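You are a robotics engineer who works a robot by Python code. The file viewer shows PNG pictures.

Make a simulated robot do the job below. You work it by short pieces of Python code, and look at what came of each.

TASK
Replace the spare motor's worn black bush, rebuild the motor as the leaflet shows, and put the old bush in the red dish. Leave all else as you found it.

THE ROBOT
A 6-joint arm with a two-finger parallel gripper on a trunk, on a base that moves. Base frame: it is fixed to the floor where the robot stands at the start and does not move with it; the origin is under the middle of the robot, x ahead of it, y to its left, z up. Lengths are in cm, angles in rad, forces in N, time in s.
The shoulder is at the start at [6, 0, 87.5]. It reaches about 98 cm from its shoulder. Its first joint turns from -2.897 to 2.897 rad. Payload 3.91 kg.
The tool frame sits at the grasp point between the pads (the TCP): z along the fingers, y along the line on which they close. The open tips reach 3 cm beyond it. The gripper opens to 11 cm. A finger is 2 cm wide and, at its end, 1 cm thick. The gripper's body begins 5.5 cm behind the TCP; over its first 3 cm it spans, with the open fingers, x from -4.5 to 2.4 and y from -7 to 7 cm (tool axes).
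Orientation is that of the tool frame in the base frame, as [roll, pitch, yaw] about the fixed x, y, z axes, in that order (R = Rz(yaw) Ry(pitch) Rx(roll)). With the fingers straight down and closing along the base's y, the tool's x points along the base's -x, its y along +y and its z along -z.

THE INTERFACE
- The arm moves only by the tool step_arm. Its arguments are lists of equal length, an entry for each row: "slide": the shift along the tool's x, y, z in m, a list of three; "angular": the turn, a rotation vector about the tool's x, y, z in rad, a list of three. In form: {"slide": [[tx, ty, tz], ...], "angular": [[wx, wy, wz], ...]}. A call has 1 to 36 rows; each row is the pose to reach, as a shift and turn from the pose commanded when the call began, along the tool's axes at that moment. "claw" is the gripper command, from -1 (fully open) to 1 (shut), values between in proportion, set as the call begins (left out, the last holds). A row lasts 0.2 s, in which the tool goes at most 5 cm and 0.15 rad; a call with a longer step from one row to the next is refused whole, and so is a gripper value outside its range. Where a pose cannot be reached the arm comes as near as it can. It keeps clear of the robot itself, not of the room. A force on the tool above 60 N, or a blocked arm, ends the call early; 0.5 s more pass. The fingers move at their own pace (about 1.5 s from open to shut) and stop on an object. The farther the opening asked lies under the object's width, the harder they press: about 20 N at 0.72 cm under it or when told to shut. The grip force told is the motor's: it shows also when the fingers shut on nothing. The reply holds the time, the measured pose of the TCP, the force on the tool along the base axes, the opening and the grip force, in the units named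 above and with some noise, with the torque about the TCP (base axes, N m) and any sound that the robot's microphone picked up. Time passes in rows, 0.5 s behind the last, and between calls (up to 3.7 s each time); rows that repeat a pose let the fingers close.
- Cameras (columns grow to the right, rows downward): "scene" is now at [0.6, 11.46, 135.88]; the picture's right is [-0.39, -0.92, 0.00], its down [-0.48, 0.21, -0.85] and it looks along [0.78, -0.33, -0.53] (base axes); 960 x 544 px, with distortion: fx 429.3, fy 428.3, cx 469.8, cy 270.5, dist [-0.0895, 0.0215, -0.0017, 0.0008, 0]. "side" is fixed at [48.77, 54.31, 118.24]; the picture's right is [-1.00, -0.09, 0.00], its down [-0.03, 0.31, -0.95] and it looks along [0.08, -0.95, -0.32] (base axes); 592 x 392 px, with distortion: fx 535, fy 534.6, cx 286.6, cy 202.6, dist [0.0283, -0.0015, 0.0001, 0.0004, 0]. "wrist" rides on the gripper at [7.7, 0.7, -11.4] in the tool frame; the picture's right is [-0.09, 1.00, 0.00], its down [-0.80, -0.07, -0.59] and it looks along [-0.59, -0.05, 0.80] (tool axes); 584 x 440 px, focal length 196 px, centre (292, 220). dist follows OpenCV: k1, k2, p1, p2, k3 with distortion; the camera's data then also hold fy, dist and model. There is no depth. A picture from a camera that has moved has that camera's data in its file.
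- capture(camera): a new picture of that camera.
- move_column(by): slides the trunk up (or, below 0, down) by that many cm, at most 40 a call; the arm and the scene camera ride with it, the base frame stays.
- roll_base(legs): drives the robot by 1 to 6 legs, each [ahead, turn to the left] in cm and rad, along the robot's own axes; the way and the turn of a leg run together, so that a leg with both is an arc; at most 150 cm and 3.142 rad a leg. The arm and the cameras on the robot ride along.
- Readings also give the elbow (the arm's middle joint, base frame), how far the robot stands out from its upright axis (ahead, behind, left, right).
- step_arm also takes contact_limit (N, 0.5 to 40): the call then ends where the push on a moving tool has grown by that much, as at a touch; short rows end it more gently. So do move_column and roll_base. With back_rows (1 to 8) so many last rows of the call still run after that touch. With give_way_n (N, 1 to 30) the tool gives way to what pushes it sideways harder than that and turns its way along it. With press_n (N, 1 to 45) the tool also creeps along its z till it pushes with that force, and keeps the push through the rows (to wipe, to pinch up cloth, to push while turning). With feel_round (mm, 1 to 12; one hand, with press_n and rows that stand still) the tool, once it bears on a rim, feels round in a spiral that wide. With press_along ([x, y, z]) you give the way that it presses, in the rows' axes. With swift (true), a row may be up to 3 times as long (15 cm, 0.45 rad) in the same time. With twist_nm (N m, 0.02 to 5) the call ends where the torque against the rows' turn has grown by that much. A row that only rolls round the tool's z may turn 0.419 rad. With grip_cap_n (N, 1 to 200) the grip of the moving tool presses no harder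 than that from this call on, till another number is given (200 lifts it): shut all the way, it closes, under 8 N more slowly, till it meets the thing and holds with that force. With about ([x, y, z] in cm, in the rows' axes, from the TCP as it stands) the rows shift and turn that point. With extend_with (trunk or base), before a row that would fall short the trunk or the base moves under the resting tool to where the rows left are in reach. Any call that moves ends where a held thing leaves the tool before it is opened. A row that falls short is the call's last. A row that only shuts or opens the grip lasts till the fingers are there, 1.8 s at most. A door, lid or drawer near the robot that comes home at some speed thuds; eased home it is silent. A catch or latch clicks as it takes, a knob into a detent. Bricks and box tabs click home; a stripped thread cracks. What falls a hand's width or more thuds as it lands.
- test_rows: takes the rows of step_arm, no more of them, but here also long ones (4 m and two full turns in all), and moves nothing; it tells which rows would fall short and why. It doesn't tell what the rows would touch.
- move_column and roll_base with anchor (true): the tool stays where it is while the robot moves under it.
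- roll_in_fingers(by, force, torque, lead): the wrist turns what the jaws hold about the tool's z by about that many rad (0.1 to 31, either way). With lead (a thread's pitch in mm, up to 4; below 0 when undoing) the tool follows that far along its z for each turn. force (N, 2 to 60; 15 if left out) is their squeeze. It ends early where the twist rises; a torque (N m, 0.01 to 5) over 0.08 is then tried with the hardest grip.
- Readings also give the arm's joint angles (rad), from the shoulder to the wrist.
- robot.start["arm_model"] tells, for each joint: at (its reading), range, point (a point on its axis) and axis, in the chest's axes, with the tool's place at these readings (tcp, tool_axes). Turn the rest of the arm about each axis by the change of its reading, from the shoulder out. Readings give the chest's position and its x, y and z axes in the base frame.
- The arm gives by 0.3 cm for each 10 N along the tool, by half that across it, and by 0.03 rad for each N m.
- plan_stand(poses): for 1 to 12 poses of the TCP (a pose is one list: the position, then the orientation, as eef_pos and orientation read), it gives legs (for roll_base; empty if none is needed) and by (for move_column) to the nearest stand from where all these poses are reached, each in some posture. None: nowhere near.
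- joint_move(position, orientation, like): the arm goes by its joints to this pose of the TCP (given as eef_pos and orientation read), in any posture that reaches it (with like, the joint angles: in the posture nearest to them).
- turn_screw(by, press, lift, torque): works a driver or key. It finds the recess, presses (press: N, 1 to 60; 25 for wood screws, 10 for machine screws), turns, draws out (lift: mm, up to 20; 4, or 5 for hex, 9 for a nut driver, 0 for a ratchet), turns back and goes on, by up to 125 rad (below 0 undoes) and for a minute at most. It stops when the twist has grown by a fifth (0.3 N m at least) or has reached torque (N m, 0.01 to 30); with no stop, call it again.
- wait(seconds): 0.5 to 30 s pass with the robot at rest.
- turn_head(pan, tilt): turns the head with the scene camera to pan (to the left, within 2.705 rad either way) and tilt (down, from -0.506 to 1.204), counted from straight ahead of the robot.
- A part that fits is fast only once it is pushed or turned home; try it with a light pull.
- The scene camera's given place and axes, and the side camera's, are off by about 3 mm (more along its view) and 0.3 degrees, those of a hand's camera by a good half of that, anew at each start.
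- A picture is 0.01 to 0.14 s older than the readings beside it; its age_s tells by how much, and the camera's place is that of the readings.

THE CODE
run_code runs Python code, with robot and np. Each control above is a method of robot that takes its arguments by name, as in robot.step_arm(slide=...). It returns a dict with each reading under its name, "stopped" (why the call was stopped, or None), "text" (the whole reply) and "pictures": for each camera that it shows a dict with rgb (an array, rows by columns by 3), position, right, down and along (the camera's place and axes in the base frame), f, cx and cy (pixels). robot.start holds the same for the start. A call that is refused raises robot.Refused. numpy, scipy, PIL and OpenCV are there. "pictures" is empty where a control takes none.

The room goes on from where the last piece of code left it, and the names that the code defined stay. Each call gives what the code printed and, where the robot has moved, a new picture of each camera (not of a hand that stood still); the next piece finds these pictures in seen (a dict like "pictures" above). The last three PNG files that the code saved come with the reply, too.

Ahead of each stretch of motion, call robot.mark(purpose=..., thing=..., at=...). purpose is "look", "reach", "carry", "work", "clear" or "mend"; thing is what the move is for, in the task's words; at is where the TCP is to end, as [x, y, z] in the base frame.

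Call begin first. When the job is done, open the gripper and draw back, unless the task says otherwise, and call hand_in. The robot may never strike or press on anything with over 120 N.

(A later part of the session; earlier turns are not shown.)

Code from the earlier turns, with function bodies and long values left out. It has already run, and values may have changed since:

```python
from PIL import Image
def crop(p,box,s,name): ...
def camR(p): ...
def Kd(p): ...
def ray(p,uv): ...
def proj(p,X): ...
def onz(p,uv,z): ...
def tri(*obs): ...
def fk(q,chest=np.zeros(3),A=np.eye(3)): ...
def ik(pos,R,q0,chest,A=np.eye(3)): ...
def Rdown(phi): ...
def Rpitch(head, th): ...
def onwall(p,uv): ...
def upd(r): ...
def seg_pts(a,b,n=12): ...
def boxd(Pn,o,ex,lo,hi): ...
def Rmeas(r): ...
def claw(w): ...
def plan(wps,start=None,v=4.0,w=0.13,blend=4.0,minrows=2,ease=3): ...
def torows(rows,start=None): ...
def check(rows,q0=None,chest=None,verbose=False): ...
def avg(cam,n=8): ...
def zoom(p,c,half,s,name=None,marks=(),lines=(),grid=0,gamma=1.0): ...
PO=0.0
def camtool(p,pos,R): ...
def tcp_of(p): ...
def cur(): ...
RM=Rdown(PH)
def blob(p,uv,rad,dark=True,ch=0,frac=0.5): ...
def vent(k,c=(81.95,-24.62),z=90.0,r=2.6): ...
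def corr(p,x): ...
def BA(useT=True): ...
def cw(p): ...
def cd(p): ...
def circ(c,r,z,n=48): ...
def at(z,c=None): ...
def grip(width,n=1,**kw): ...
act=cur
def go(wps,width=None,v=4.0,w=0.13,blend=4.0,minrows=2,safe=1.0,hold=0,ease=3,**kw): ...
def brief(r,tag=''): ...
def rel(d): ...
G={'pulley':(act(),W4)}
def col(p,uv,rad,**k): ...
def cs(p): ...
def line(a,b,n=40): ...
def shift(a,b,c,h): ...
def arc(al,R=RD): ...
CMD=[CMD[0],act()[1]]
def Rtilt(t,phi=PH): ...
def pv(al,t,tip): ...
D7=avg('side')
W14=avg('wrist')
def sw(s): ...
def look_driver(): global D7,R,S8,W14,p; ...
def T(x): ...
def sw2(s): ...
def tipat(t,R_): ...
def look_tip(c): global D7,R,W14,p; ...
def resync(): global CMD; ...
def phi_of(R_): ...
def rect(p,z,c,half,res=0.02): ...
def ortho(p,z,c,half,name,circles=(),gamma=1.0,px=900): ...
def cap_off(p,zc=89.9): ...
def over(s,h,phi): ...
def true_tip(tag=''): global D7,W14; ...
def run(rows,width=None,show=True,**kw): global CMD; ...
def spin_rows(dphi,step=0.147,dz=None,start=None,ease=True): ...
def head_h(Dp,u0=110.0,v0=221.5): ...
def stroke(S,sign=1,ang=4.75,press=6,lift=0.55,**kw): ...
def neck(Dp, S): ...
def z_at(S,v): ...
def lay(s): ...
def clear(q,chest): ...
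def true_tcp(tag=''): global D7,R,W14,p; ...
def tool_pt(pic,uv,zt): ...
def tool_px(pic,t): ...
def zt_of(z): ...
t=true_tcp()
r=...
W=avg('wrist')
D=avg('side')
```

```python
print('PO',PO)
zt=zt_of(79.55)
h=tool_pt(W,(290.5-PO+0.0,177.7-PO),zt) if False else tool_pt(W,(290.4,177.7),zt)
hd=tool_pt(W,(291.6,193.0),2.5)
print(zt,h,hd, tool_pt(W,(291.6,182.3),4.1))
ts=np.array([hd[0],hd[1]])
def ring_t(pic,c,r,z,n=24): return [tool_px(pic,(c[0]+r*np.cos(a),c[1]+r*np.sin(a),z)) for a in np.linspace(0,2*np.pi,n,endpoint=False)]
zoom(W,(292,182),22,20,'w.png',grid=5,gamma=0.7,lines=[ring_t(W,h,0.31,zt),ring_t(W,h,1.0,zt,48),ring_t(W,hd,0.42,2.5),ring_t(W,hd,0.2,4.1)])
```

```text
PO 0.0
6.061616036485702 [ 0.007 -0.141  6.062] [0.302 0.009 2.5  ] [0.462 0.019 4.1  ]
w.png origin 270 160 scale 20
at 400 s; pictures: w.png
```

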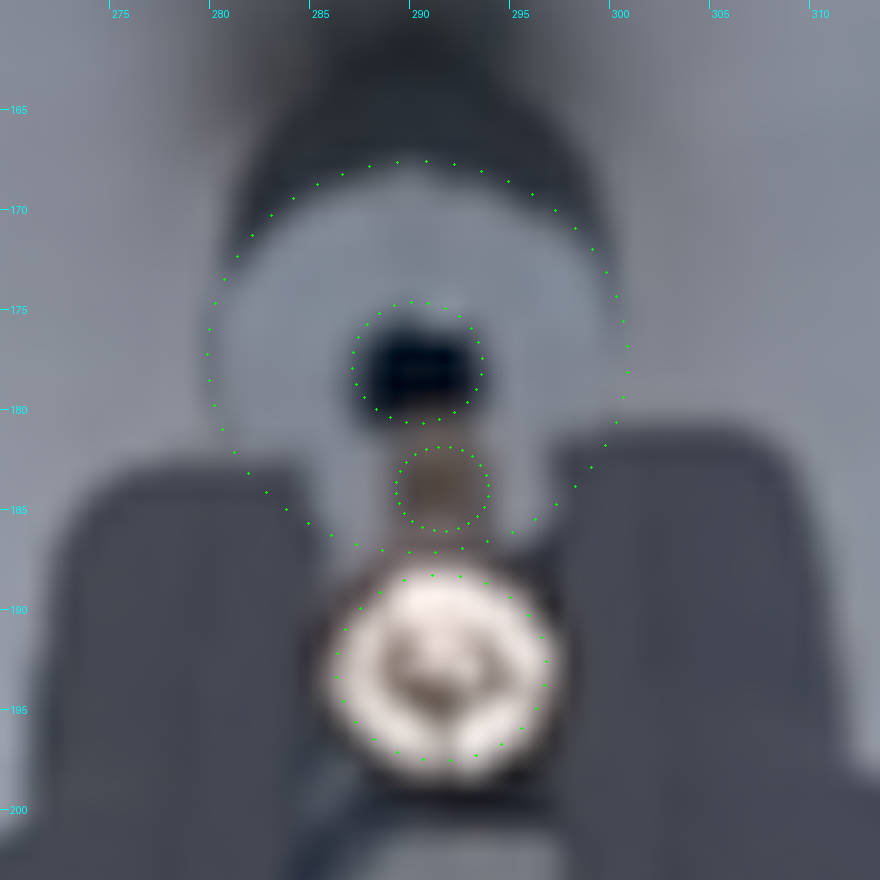

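```python
def trel(d): return (CMD[0]+CMD[1]@np.array(d,float),CMD[1])
r=go([trel([-0.38,-0.16,1.45])],v=0.6,ease=2,contact_limit=3)
W=avg('wrist');zt=zt_of(79.55);print(zt)
ts=np.array([0.36,0.02])
zoom(W,(292,182),22,20,'w.png',grid=5,gamma=0.7,lines=[ring_t(W,ts,0.31,zt),ring_t(W,ts,0.97,zt,48),ring_t(W,hd,0.42,2.5)])
```

```text
{'leaflet': 21.1, 'lamp': 7.2, 'shelf': 10.7, 'wall': 20.7, 'err': 0.0, 'dq': 0.01, 'q4max': 1.89, 'q7': (2.07, 2.07), 'n': 5}
 time_s: 400.8 | eef_pos: [63.77, 22.21, 84.24] | orientation: [3.141, 0.003, 1.516] | force: [0.6, -0.7, 0.3] | moment: [-0.03, 0.0, -0.02] | grip_width: 0.81 | grip_force: 20.0 | chest position: [11.45, 0.08, 107.84]
   act [63.664 22.087 84.154] act-cmd [-0.005  0.108  0.004] [-0.003  0.001 -0.   ]
4.647165608917973
w.png origin 270 160 scale 20
at 401 s; pictures: scene, wrist, side, w.png
```

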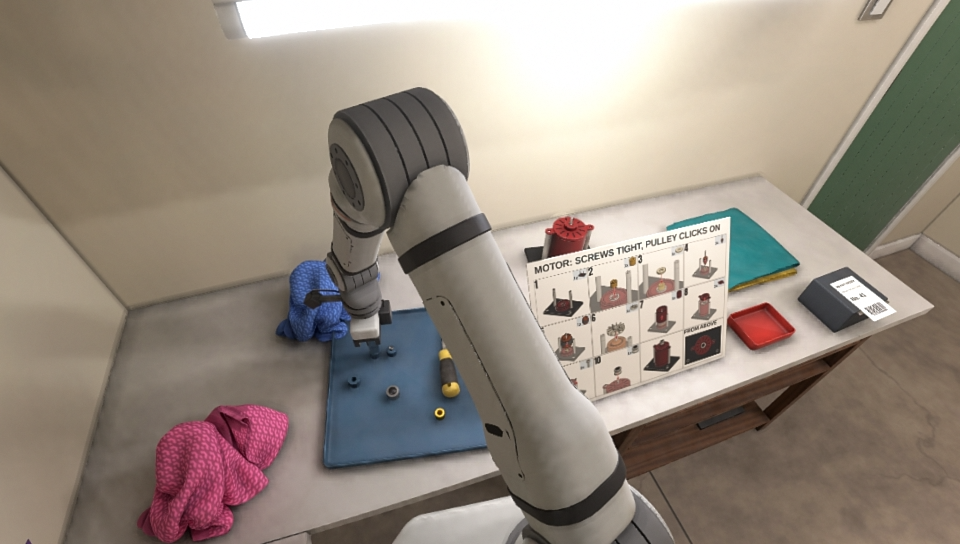

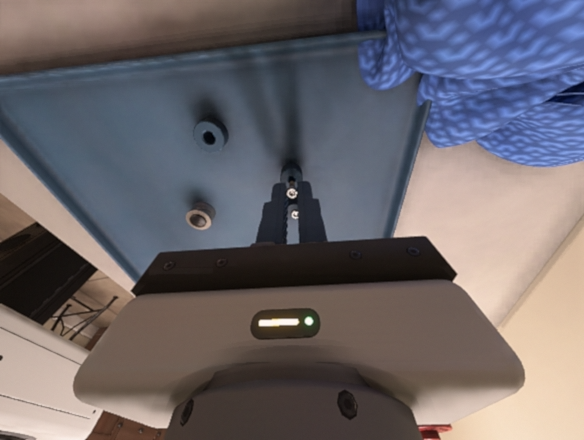

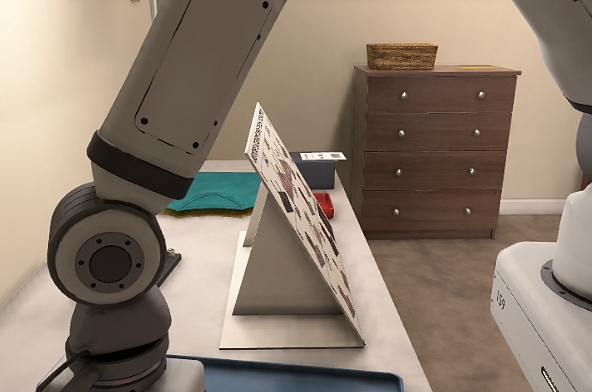

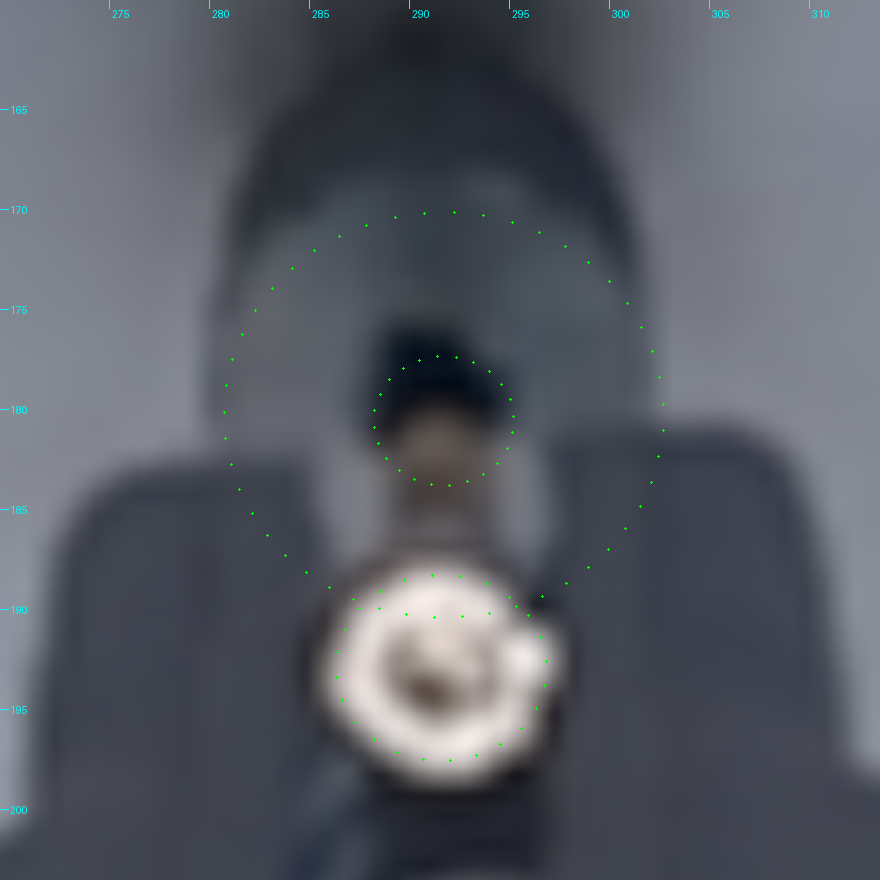

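```python
r=go([trel([0.15,-0.06,0.15]),trel([0.15,-0.06,1.35])],v=0.2,ease=1,blend=0.05,contact_limit=2.2)
W=avg('wrist');zt=zt_of(79.55);print(zt)
zoom(W,(292,186),22,20,'w.png',grid=5,gamma=0.7,lines=[ring_t(W,ts,0.31,zt),ring_t(W,ts,0.97,zt,48),ring_t(W,hd,0.42,2.5)])
```

```text
{'leaflet': 20.9, 'lamp': 6.9, 'shelf': 10.7, 'wall': 20.9, 'err': 0.0, 'dq': 0.0, 'q4max': 1.89, 'q7': (2.07, 2.07), 'n': 8}
 time_s: 403.1 | eef_pos: [63.63, 22.45, 82.95] | orientation: [3.141, 0.003, 1.516] | force: [-0.6, -0.5, 0.6] | moment: [-0.03, 0.02, 0.01] | grip_width: 0.81 | grip_force: 20.1 | chest position: [11.44, 0.07, 107.84] | stopped in row 8: the force on the tool changed by as much as was asked; the commanded pose now lies on the row's line, as far along as the tool got
   act [63.587 22.306 82.948] act-cmd [-0.031  0.174  0.148] [-0.002  0.002  0.001]
   cmd on line [63.618 22.132 82.948]
3.3990370170828754
w.png origin 270 164 scale 20
at 403 s; pictures: scene, wrist, side, w.png
```

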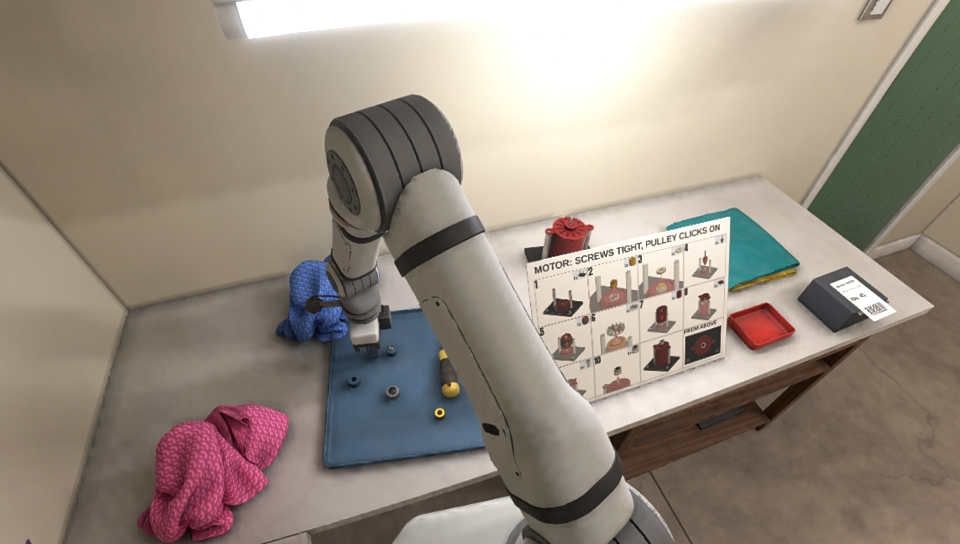

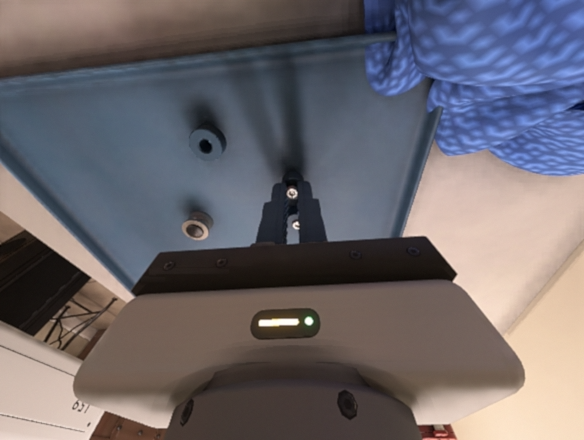

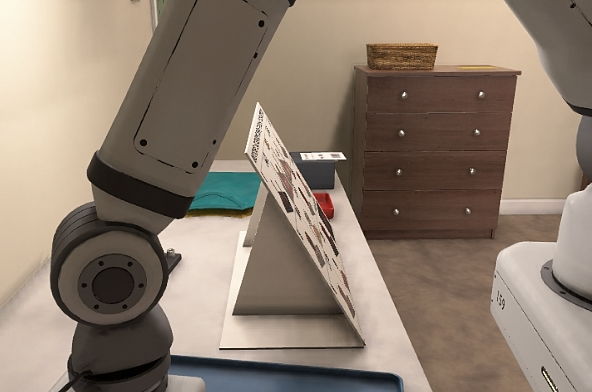

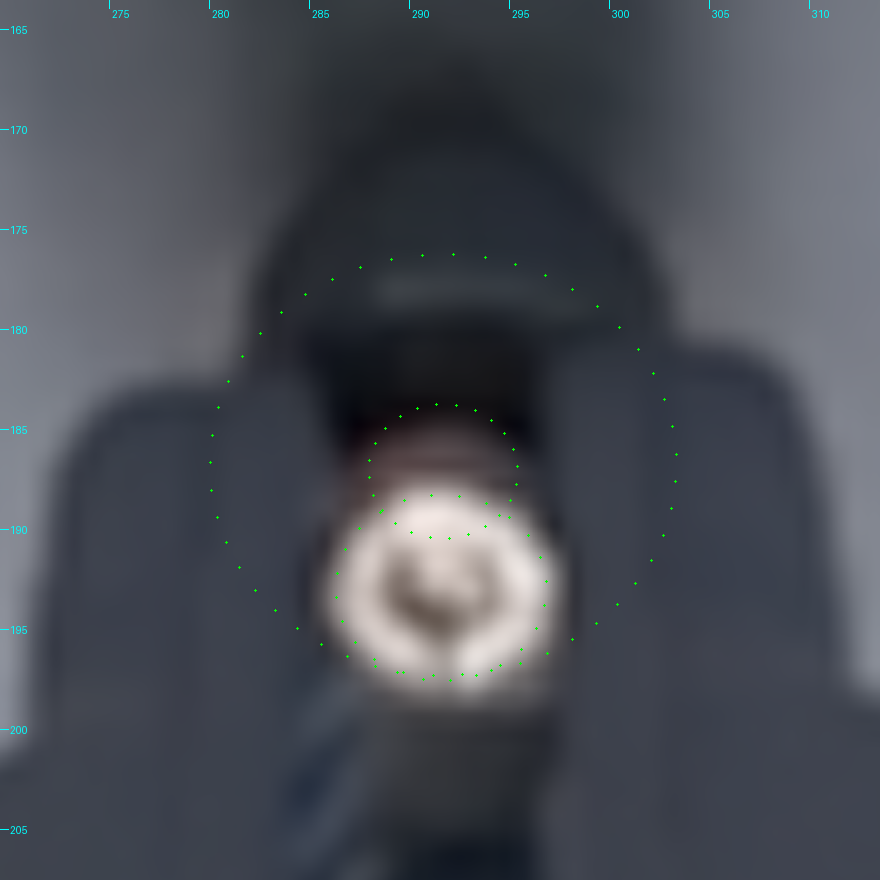

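```python
G['scR_park']=(act(),W,list(CMD))
robot.mark(purpose='clear',thing='far screw',at=[63.6,22.2,86])
grip(1.8)
robot.mark(purpose='reach',thing='cap',at=[82.0,-24.6,93.05])
hv=at(96.3)+np.array([0.05,-0.2,0])
r=go([rel([0,0,3.5]),(np.array([69,12,92.]),RM),(np.array([80,-9,98.]),RM),(hv+[0,0,1.7],RM),(hv,RM)],v=4,blend=3,width=4.6)
t=true_tcp()
Image.fromarray(W14['rgb']).resize((1168,880),Image.LANCZOS).save('w.png')
S=avg('scene');zoom(S,(390,375),45,10,'s.png')
```

```text
time_s: 403.9 | eef_pos: [63.63, 22.45, 82.96] | orientation: [3.141, 0.003, 1.516] | force: [0.5, 0.7, 0.9] | mean force: [-0.77, 0.13, 1.02] | moment: [0.04, 0.01, -0.01] | grip_width: 1.78 | grip_force: 0.0 | chest position: [11.44, 0.07, 107.84]
   at [63.586 22.318 82.957]
{'leaflet': 8.8, 'lamp': 6.0, 'shelf': 10.0, 'wall': 7.8, 'err': 0.0, 'dq': 0.1, 'q4max': 1.89, 'q7': (1.26, 2.07), 'n': 17}
 time_s: 407.8 | eef_pos: [82.14, -24.59, 96.49] | orientation: [-3.14, 0.003, 1.516] | force: [0.5, -0.2, -0.4] | moment: [0.01, 0.0, 0.03] | grip_width: 4.58 | grip_force: 0.2 | chest position: [11.45, 0.06, 107.84]
   act [ 82.108 -24.592  96.464] act-cmd [0.052 0.213 0.164] [-0.003  0.001 -0.001]
 tcp [ 82.111 -24.656  96.464] cap_off [-0.003  0.064  0.   ] -0.306
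s.png origin 345 330 scale 10
at 408 s; pictures: scene, wrist, side, w.png, s.png
```

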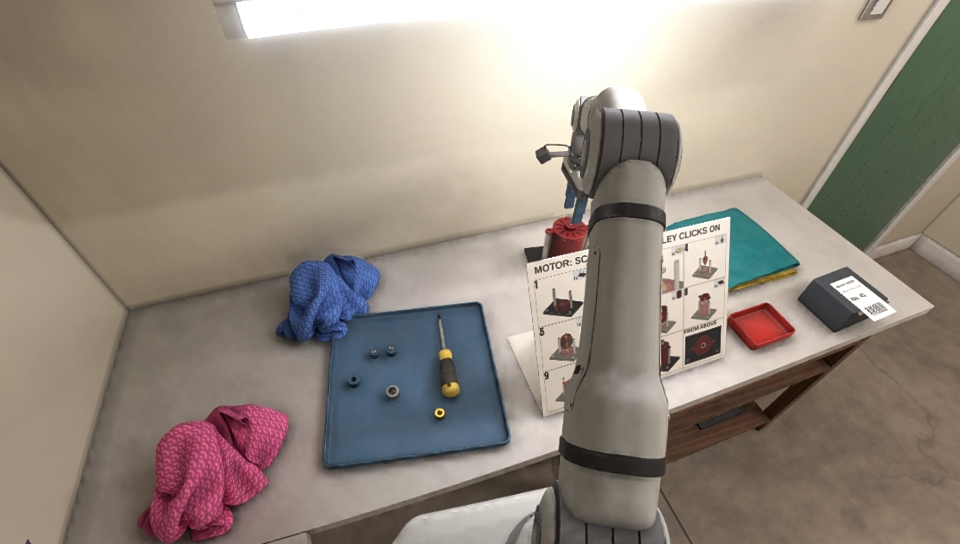

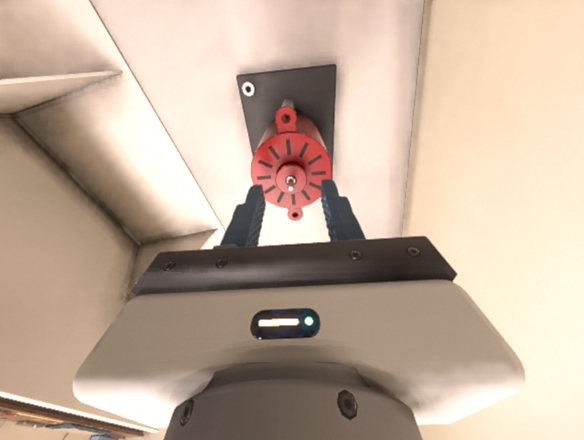

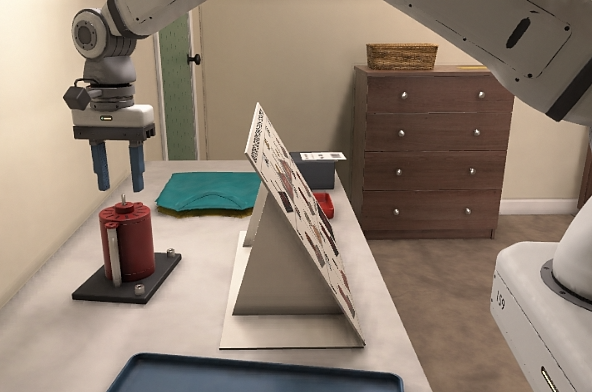

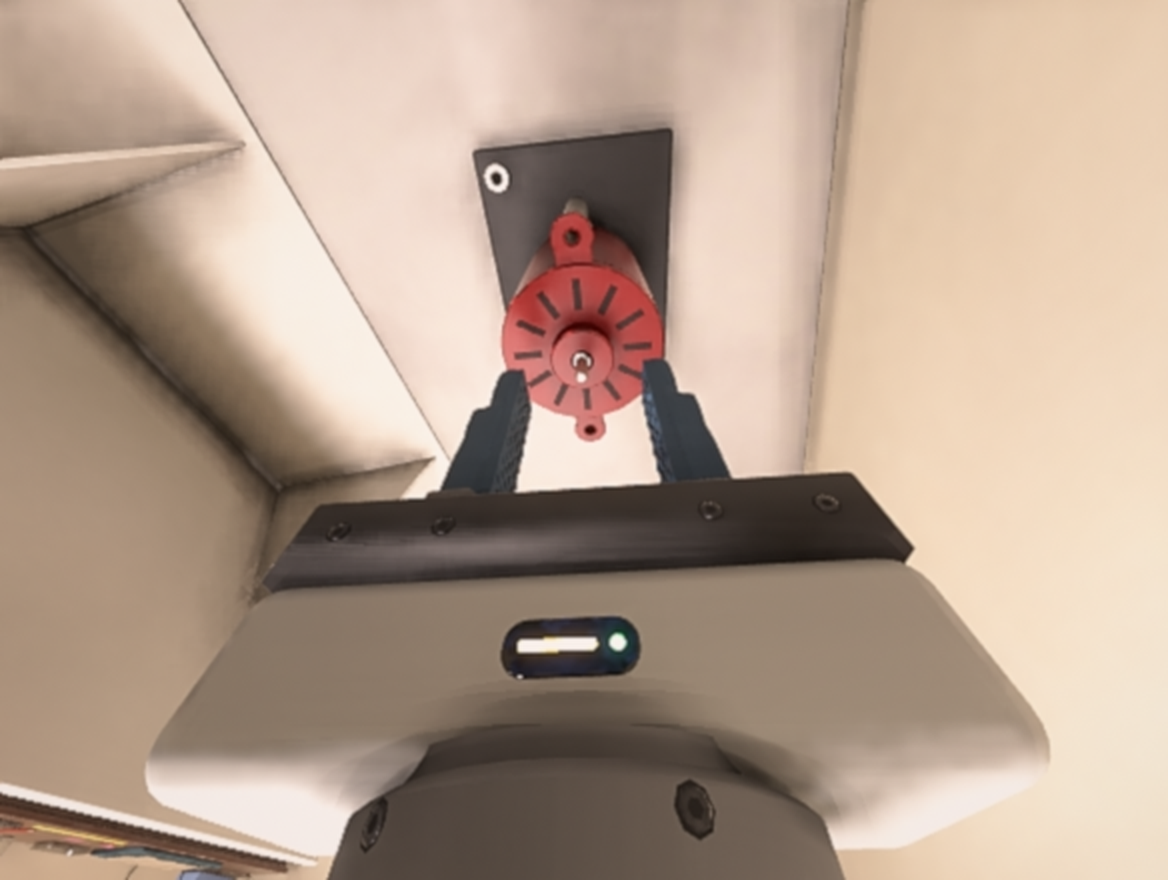

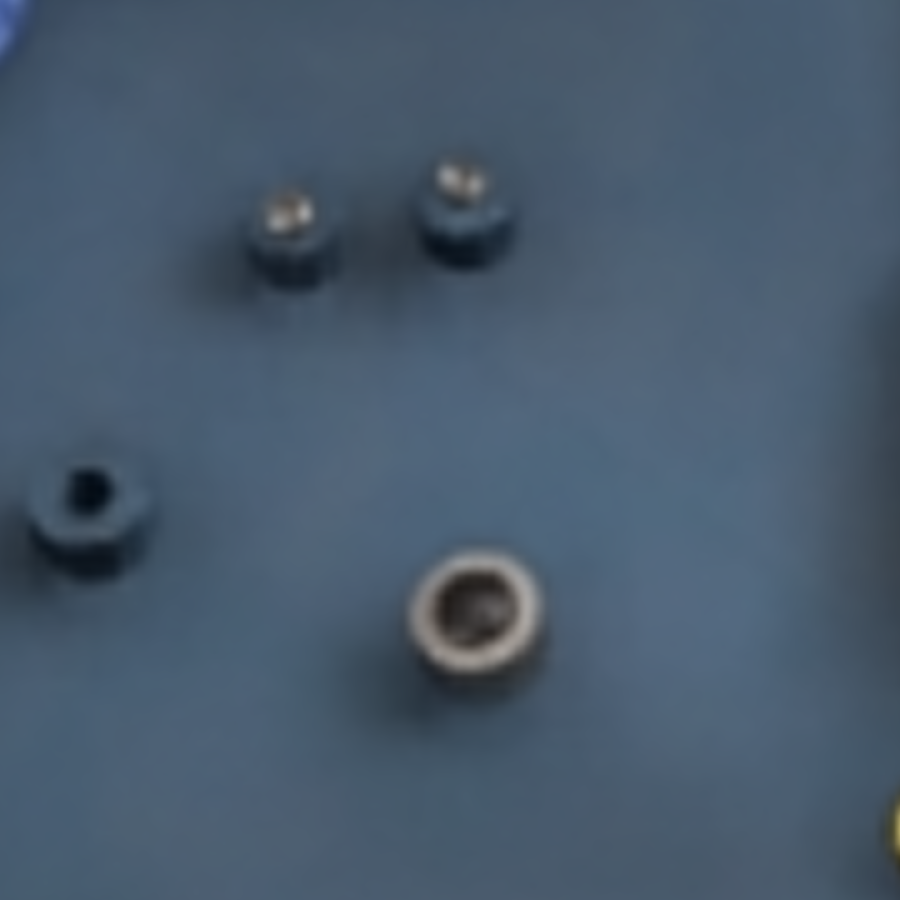

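```python
REF={}
REF['full']=(W14,D7,t.copy())
r=go([rel(at(93.05)-t)],v=1.2,ease=2,width=4.0,contact_limit=5)
if not r['stopped']:
    r=grip(0)
t=true_tcp()
W=W14;D=D7
zoom(W,(292,175),60,8,'w.png');zoom(D,(125,215),40,10,'d.png')
G['cap']=(act(),W,list(CMD),t.copy())
```

```text
{'leaflet': 11.9, 'lamp': 9.1, 'shelf': 14.1, 'wall': 7.8, 'err': 0.0, 'dq': 0.02, 'q4max': 1.12, 'q7': (1.26, 1.26), 'n': 5}
 time_s: 409.6 | eef_pos: [82.0, -24.37, 92.92] | orientation: [3.141, 0.003, 1.516] | force: [-0.3, 0.8, 1.1] | moment: [0.02, 0.02, -0.01] | grip_width: 3.99 | grip_force: 0.0 | chest position: [11.44, 0.07, 107.85]
   act [ 81.87  -24.358  92.928] act-cmd [-0.081  0.398  0.042] [-0.002 -0.     0.001]
 time_s: 410.3 | eef_pos: [82.0, -24.37, 92.92] | orientation: [3.141, 0.003, 1.516] | force: [0.1, -0.1, 0.2] | mean force: [-0.4, 0.08, 0.71] | moment: [0.01, -0.02, 0.05] | grip_width: 2.95 | grip_force: 20.1 | chest position: [11.45, 0.07, 107.84]
   at [ 81.87  -24.357  92.938]
 tcp [ 81.994 -24.477  92.938] cap_off [-0.124  0.12   0.002] -0.199
w.png origin 232 115 scale 8
d.png origin 85 175 scale 10
at 410 s; pictures: scene, wrist, side, w.png, d.png
```

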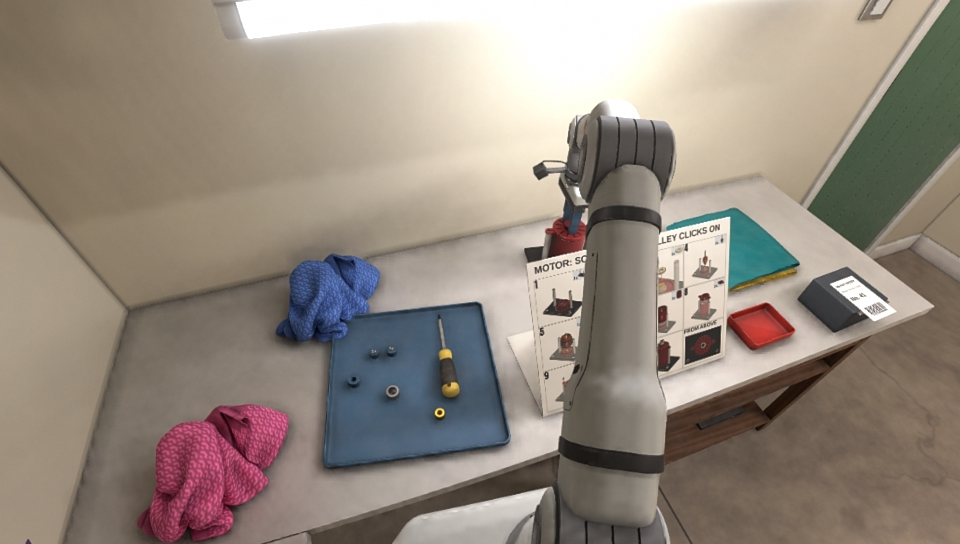

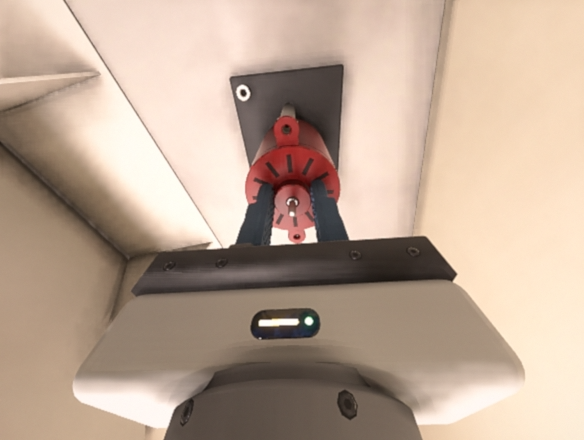

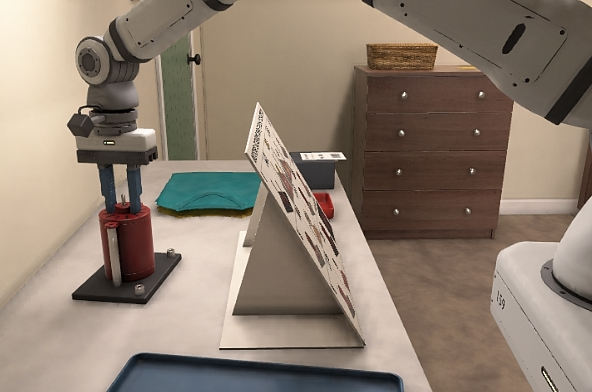

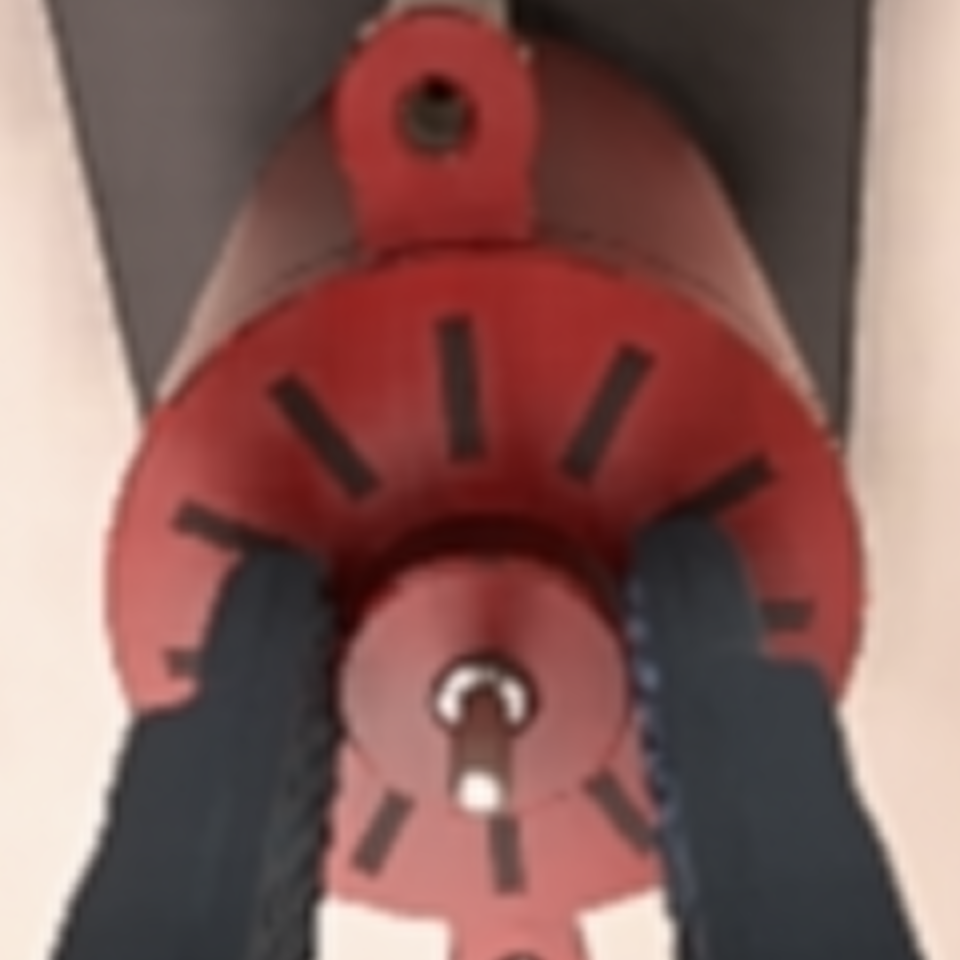

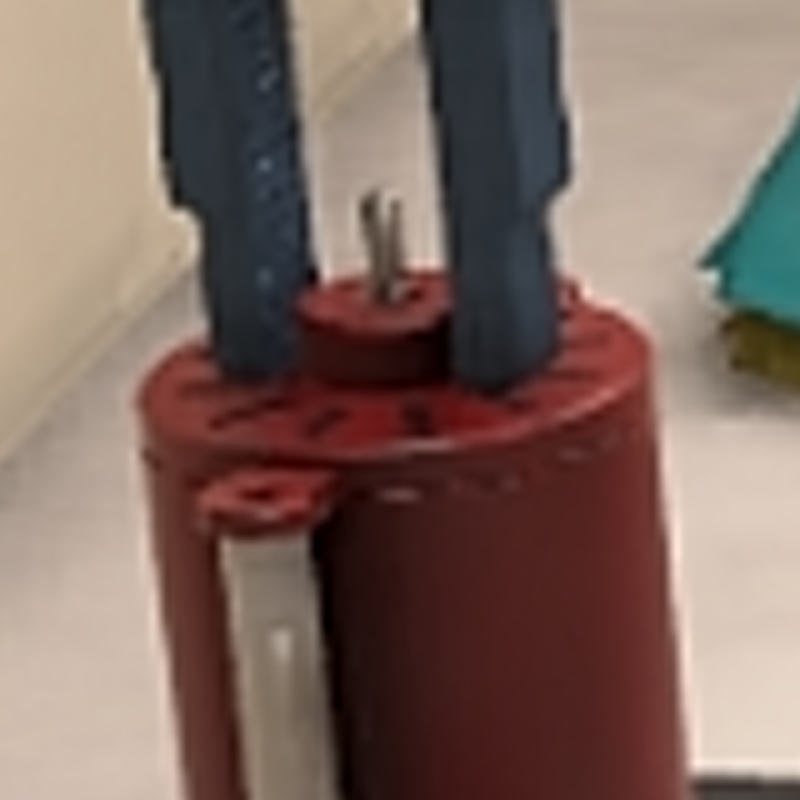

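```python
robot.mark(purpose='carry',thing='cap',at=[80.5,16,82])
REF['capgrip']=(W14,D7,t.copy())
r=go([rel([0,0,5.6])],v=0.6,ease=2,contact_limit=8)
W=avg('wrist');D=avg('side')
zoom(W,(292,165),70,7,'w.png');zoom(D,(122,200),50,9,'d.png',grid=10)
REF['capup']=(W,D,act())
```

```text
{'leaflet': 12.1, 'lamp': 8.8, 'shelf': 13.6, 'wall': 7.8, 'err': 0.0, 'dq': 0.01, 'q4max': 1.11, 'q7': (1.26, 1.26), 'n': 11}
 time_s: 413.2 | eef_pos: [82.07, -24.37, 98.45] | orientation: [3.141, 0.003, 1.516] | force: [0.7, -0.4, -1.2] | moment: [0.05, 0.02, 0.0] | grip_width: 2.95 | grip_force: 20.3 | chest position: [11.46, 0.06, 107.84]
   act [ 82.029 -24.588  98.559] act-cmd [0.078 0.167 0.072] [-0.002  0.     0.001]
w.png origin 222 95 scale 7
d.png origin 72 150 scale 9
at 413 s; pictures: scene, wrist, side, w.png, d.png
```

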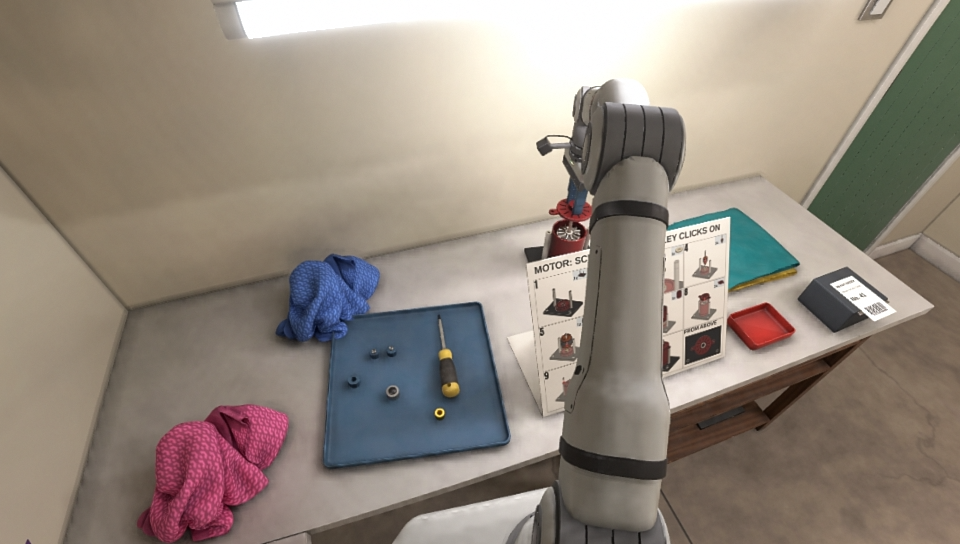

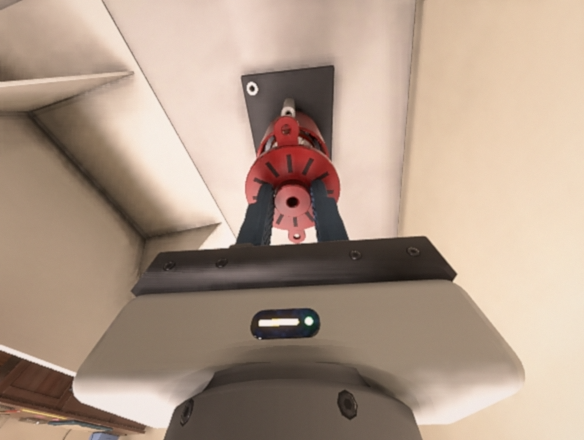

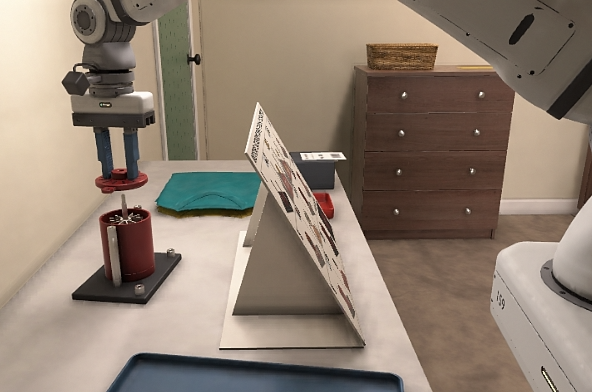

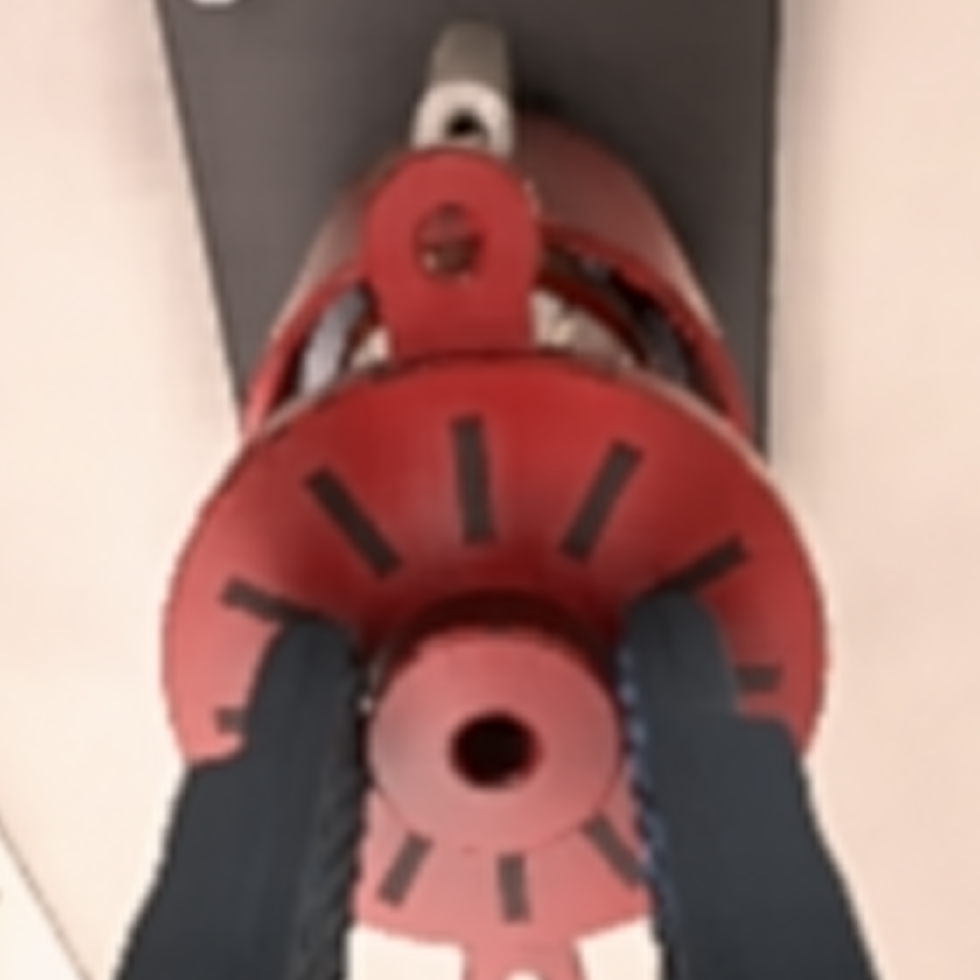

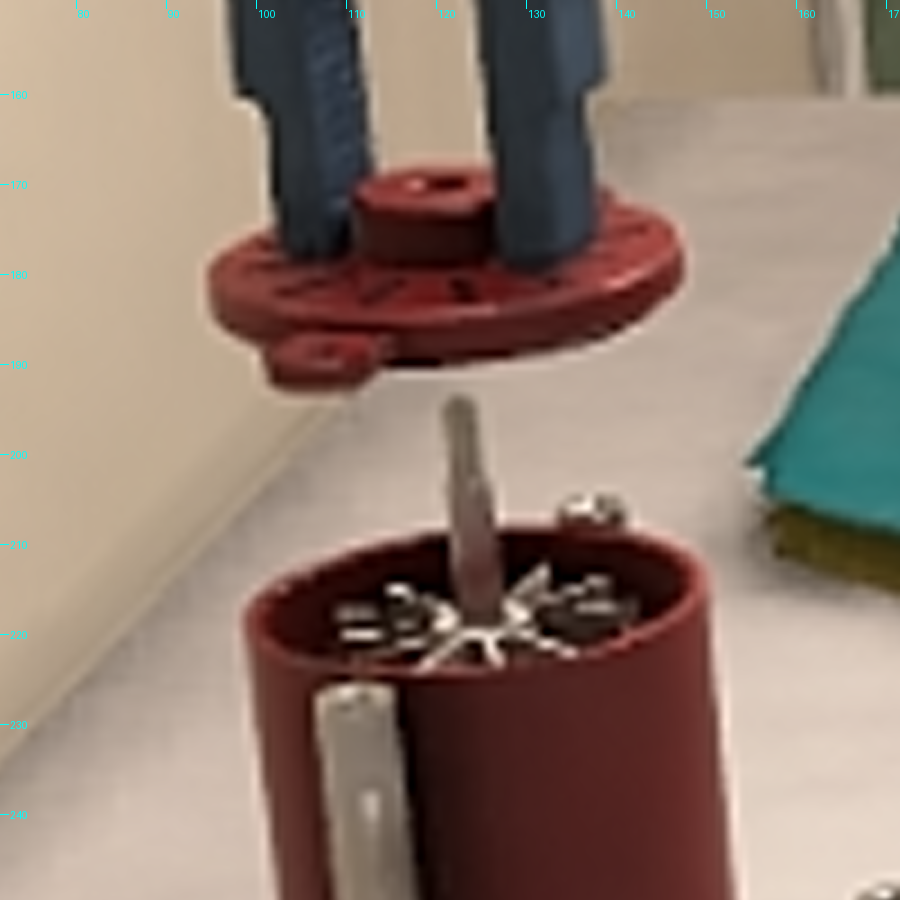

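```python
PK={'cap':np.array([79,15.5]),'housing':np.array([83,5.5]),'fan':np.array([78.5,-2.5]),'stator':np.array([82.5,-10.])}
r=go([(np.array([81.8,-14,98.8]),RM),(at(89,PK['cap']),RM),(at(83.4,PK['cap']),RM)],v=4,blend=4)
W=avg('wrist');D=avg('side')
r=go([rel([0,0,-1.6])],v=0.25,ease=1,contact_limit=3)
zoom(D,(122,240),65,7,'d.png',grid=10)
S=avg('scene');zoom(S,(568,238),30,14,'s.png',grid=10)
REF['nocap']=(None,D,S)
```

```text
{'leaflet': 12.5, 'lamp': 5.5, 'shelf': 10.1, 'wall': 6.4, 'err': 0.0, 'dq': 0.06, 'q4max': 1.44, 'q7': (1.27, 1.87), 'n': 15}
 time_s: 416.8 | eef_pos: [78.94, 15.76, 83.32] | orientation: [3.141, 0.003, 1.516] | force: [-0.5, -0.9, -1.5] | moment: [0.01, 0.02, 0.02] | grip_width: 2.95 | grip_force: 19.4 | chest position: [11.46, 0.07, 107.84]
   act [78.926 15.738 83.257] act-cmd [-0.074  0.238 -0.143] [-0.004 -0.001  0.   ]
{'leaflet': 16.0, 'lamp': 7.7, 'shelf': 13.4, 'wall': 6.4, 'err': 0.0, 'dq': 0.0, 'q4max': 1.41, 'q7': (1.87, 1.87), 'n': 8}
 time_s: 419.0 | eef_pos: [79.01, 15.75, 82.1] | orientation: [3.141, 0.003, 1.516] | force: [0.7, -0.3, 0.2] | moment: [-0.05, -0.06, -0.02] | grip_width: 2.95 | grip_force: 19.9 | chest position: [11.45, 0.07, 107.84] | stopped in row 8: the force on the tool changed by as much as was asked; the commanded pose now lies on the row's line, as far along as the tool got
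   act [78.989 15.653 82.072] act-cmd [-0.011  0.153  0.272] [-0.003 -0.002  0.002]
   cmd on line [79.    15.5   82.083]
d.png origin 57 175 scale 7
s.png origin 538 208 scale 14
at 419 s; pictures: scene, wrist, side, d.png, s.png
```

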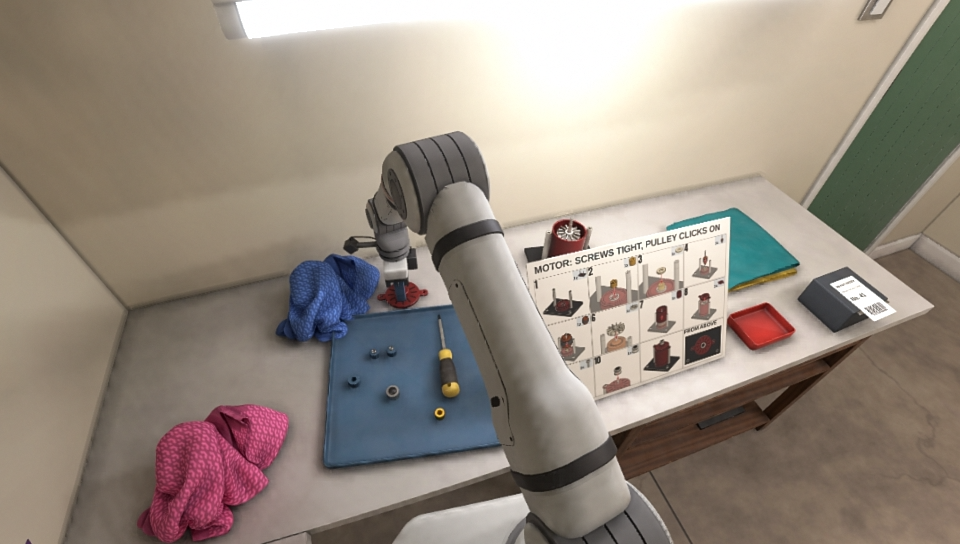

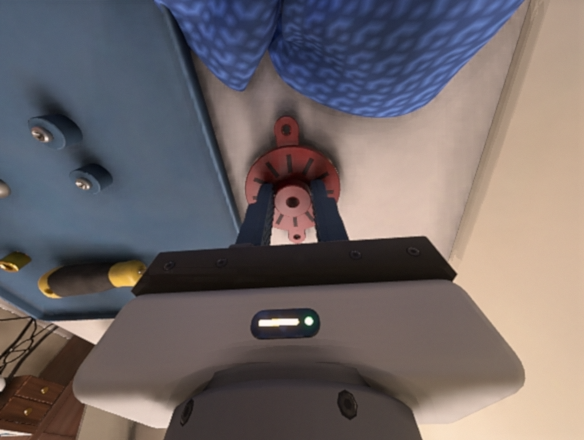

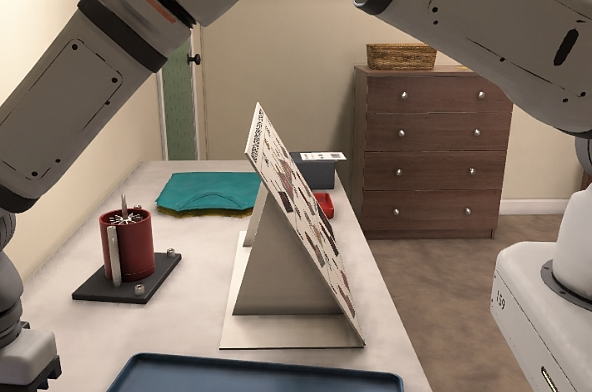

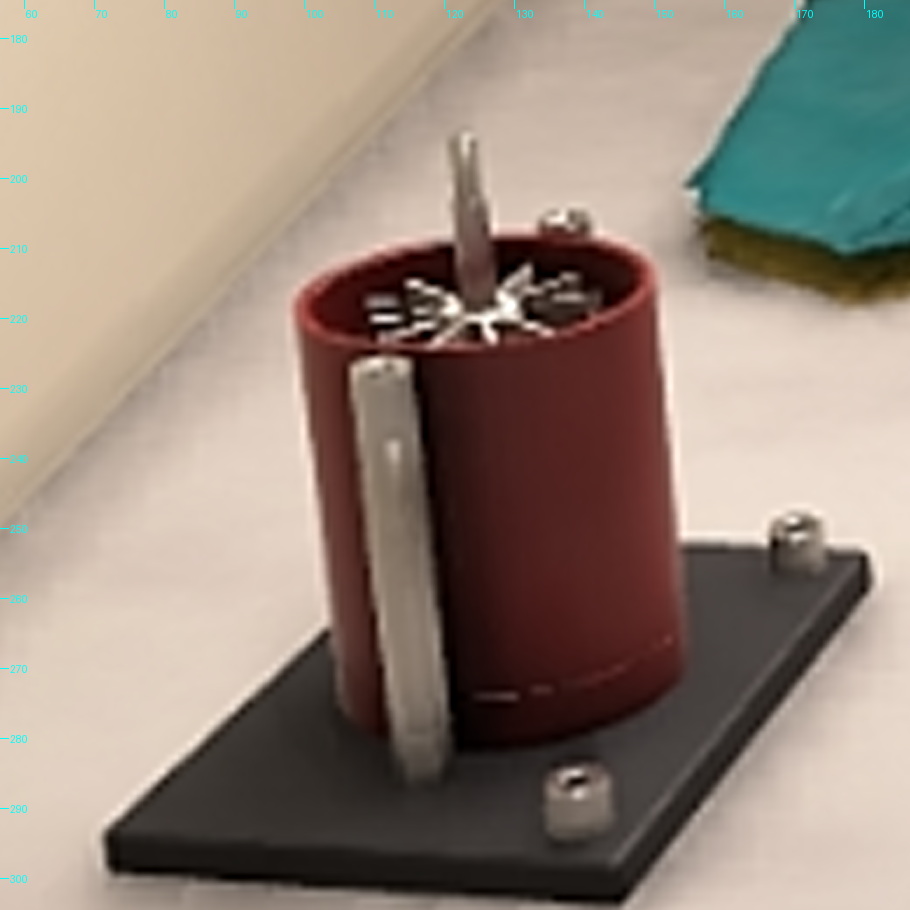

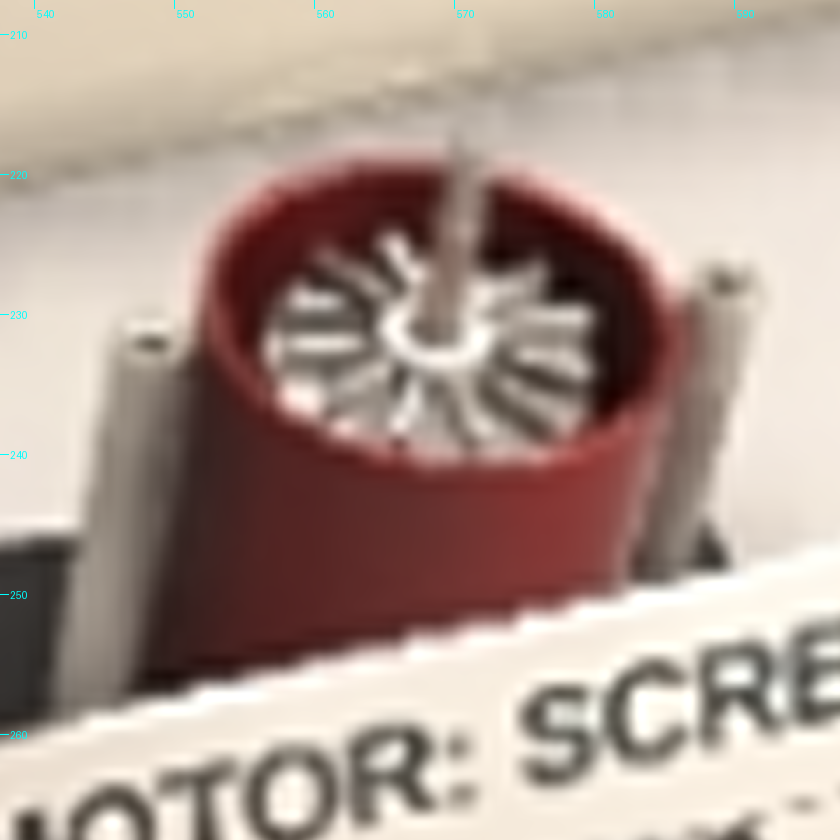

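```python
G['cap_park']=(act(),avg('wrist'),list(CMD))
robot.mark(purpose='clear',thing='cap',at=[79,15.5,86])
grip(4.0)
robot.mark(purpose='reach',thing='housing',at=[82.0,-24.6,88.6])
hv=at(94.5)+np.array([0.03,-0.25,0])
r=go([rel([0,0,4]),(np.array([81.5,-10,97.5]),RM),(hv+[0,0,3.0],RM),(hv,RM)],v=4,blend=3,width=9.8)
W=avg('wrist');D=avg('side')
Image.fromarray(W['rgb']).resize((1168,880),Image.LANCZOS).save('w.png')
```

```text
time_s: 419.6 | eef_pos: [79.02, 15.75, 82.1] | orientation: [3.141, 0.003, 1.516] | force: [-0.5, 0.8, 1.0] | mean force: [-0.35, 0.1, 0.7] | moment: [0.03, 0.02, 0.0] | grip_width: 4.05 | grip_force: 0.1 | chest position: [11.45, 0.07, 107.84]
   at [79.001 15.654 82.071]
{'leaflet': 12.3, 'lamp': 5.6, 'shelf': 10.3, 'wall': 6.4, 'err': 0.0, 'dq': 0.07, 'q4max': 1.44, 'q7': (1.26, 1.87), 'n': 15}
 time_s: 423.1 | eef_pos: [81.85, -24.61, 94.37] | orientation: [3.141, 0.003, 1.516] | force: [-0.2, -0.5, 0.2] | moment: [-0.02, 0.0, 0.0] | grip_width: 9.76 | grip_force: 0.1 | chest position: [11.45, 0.07, 107.84]
   act [ 81.86  -24.567  94.37 ] act-cmd [-0.176  0.288 -0.13 ] [-0.002  0.001 -0.   ]
at 423 s; pictures: scene, wrist, side, w.png
```

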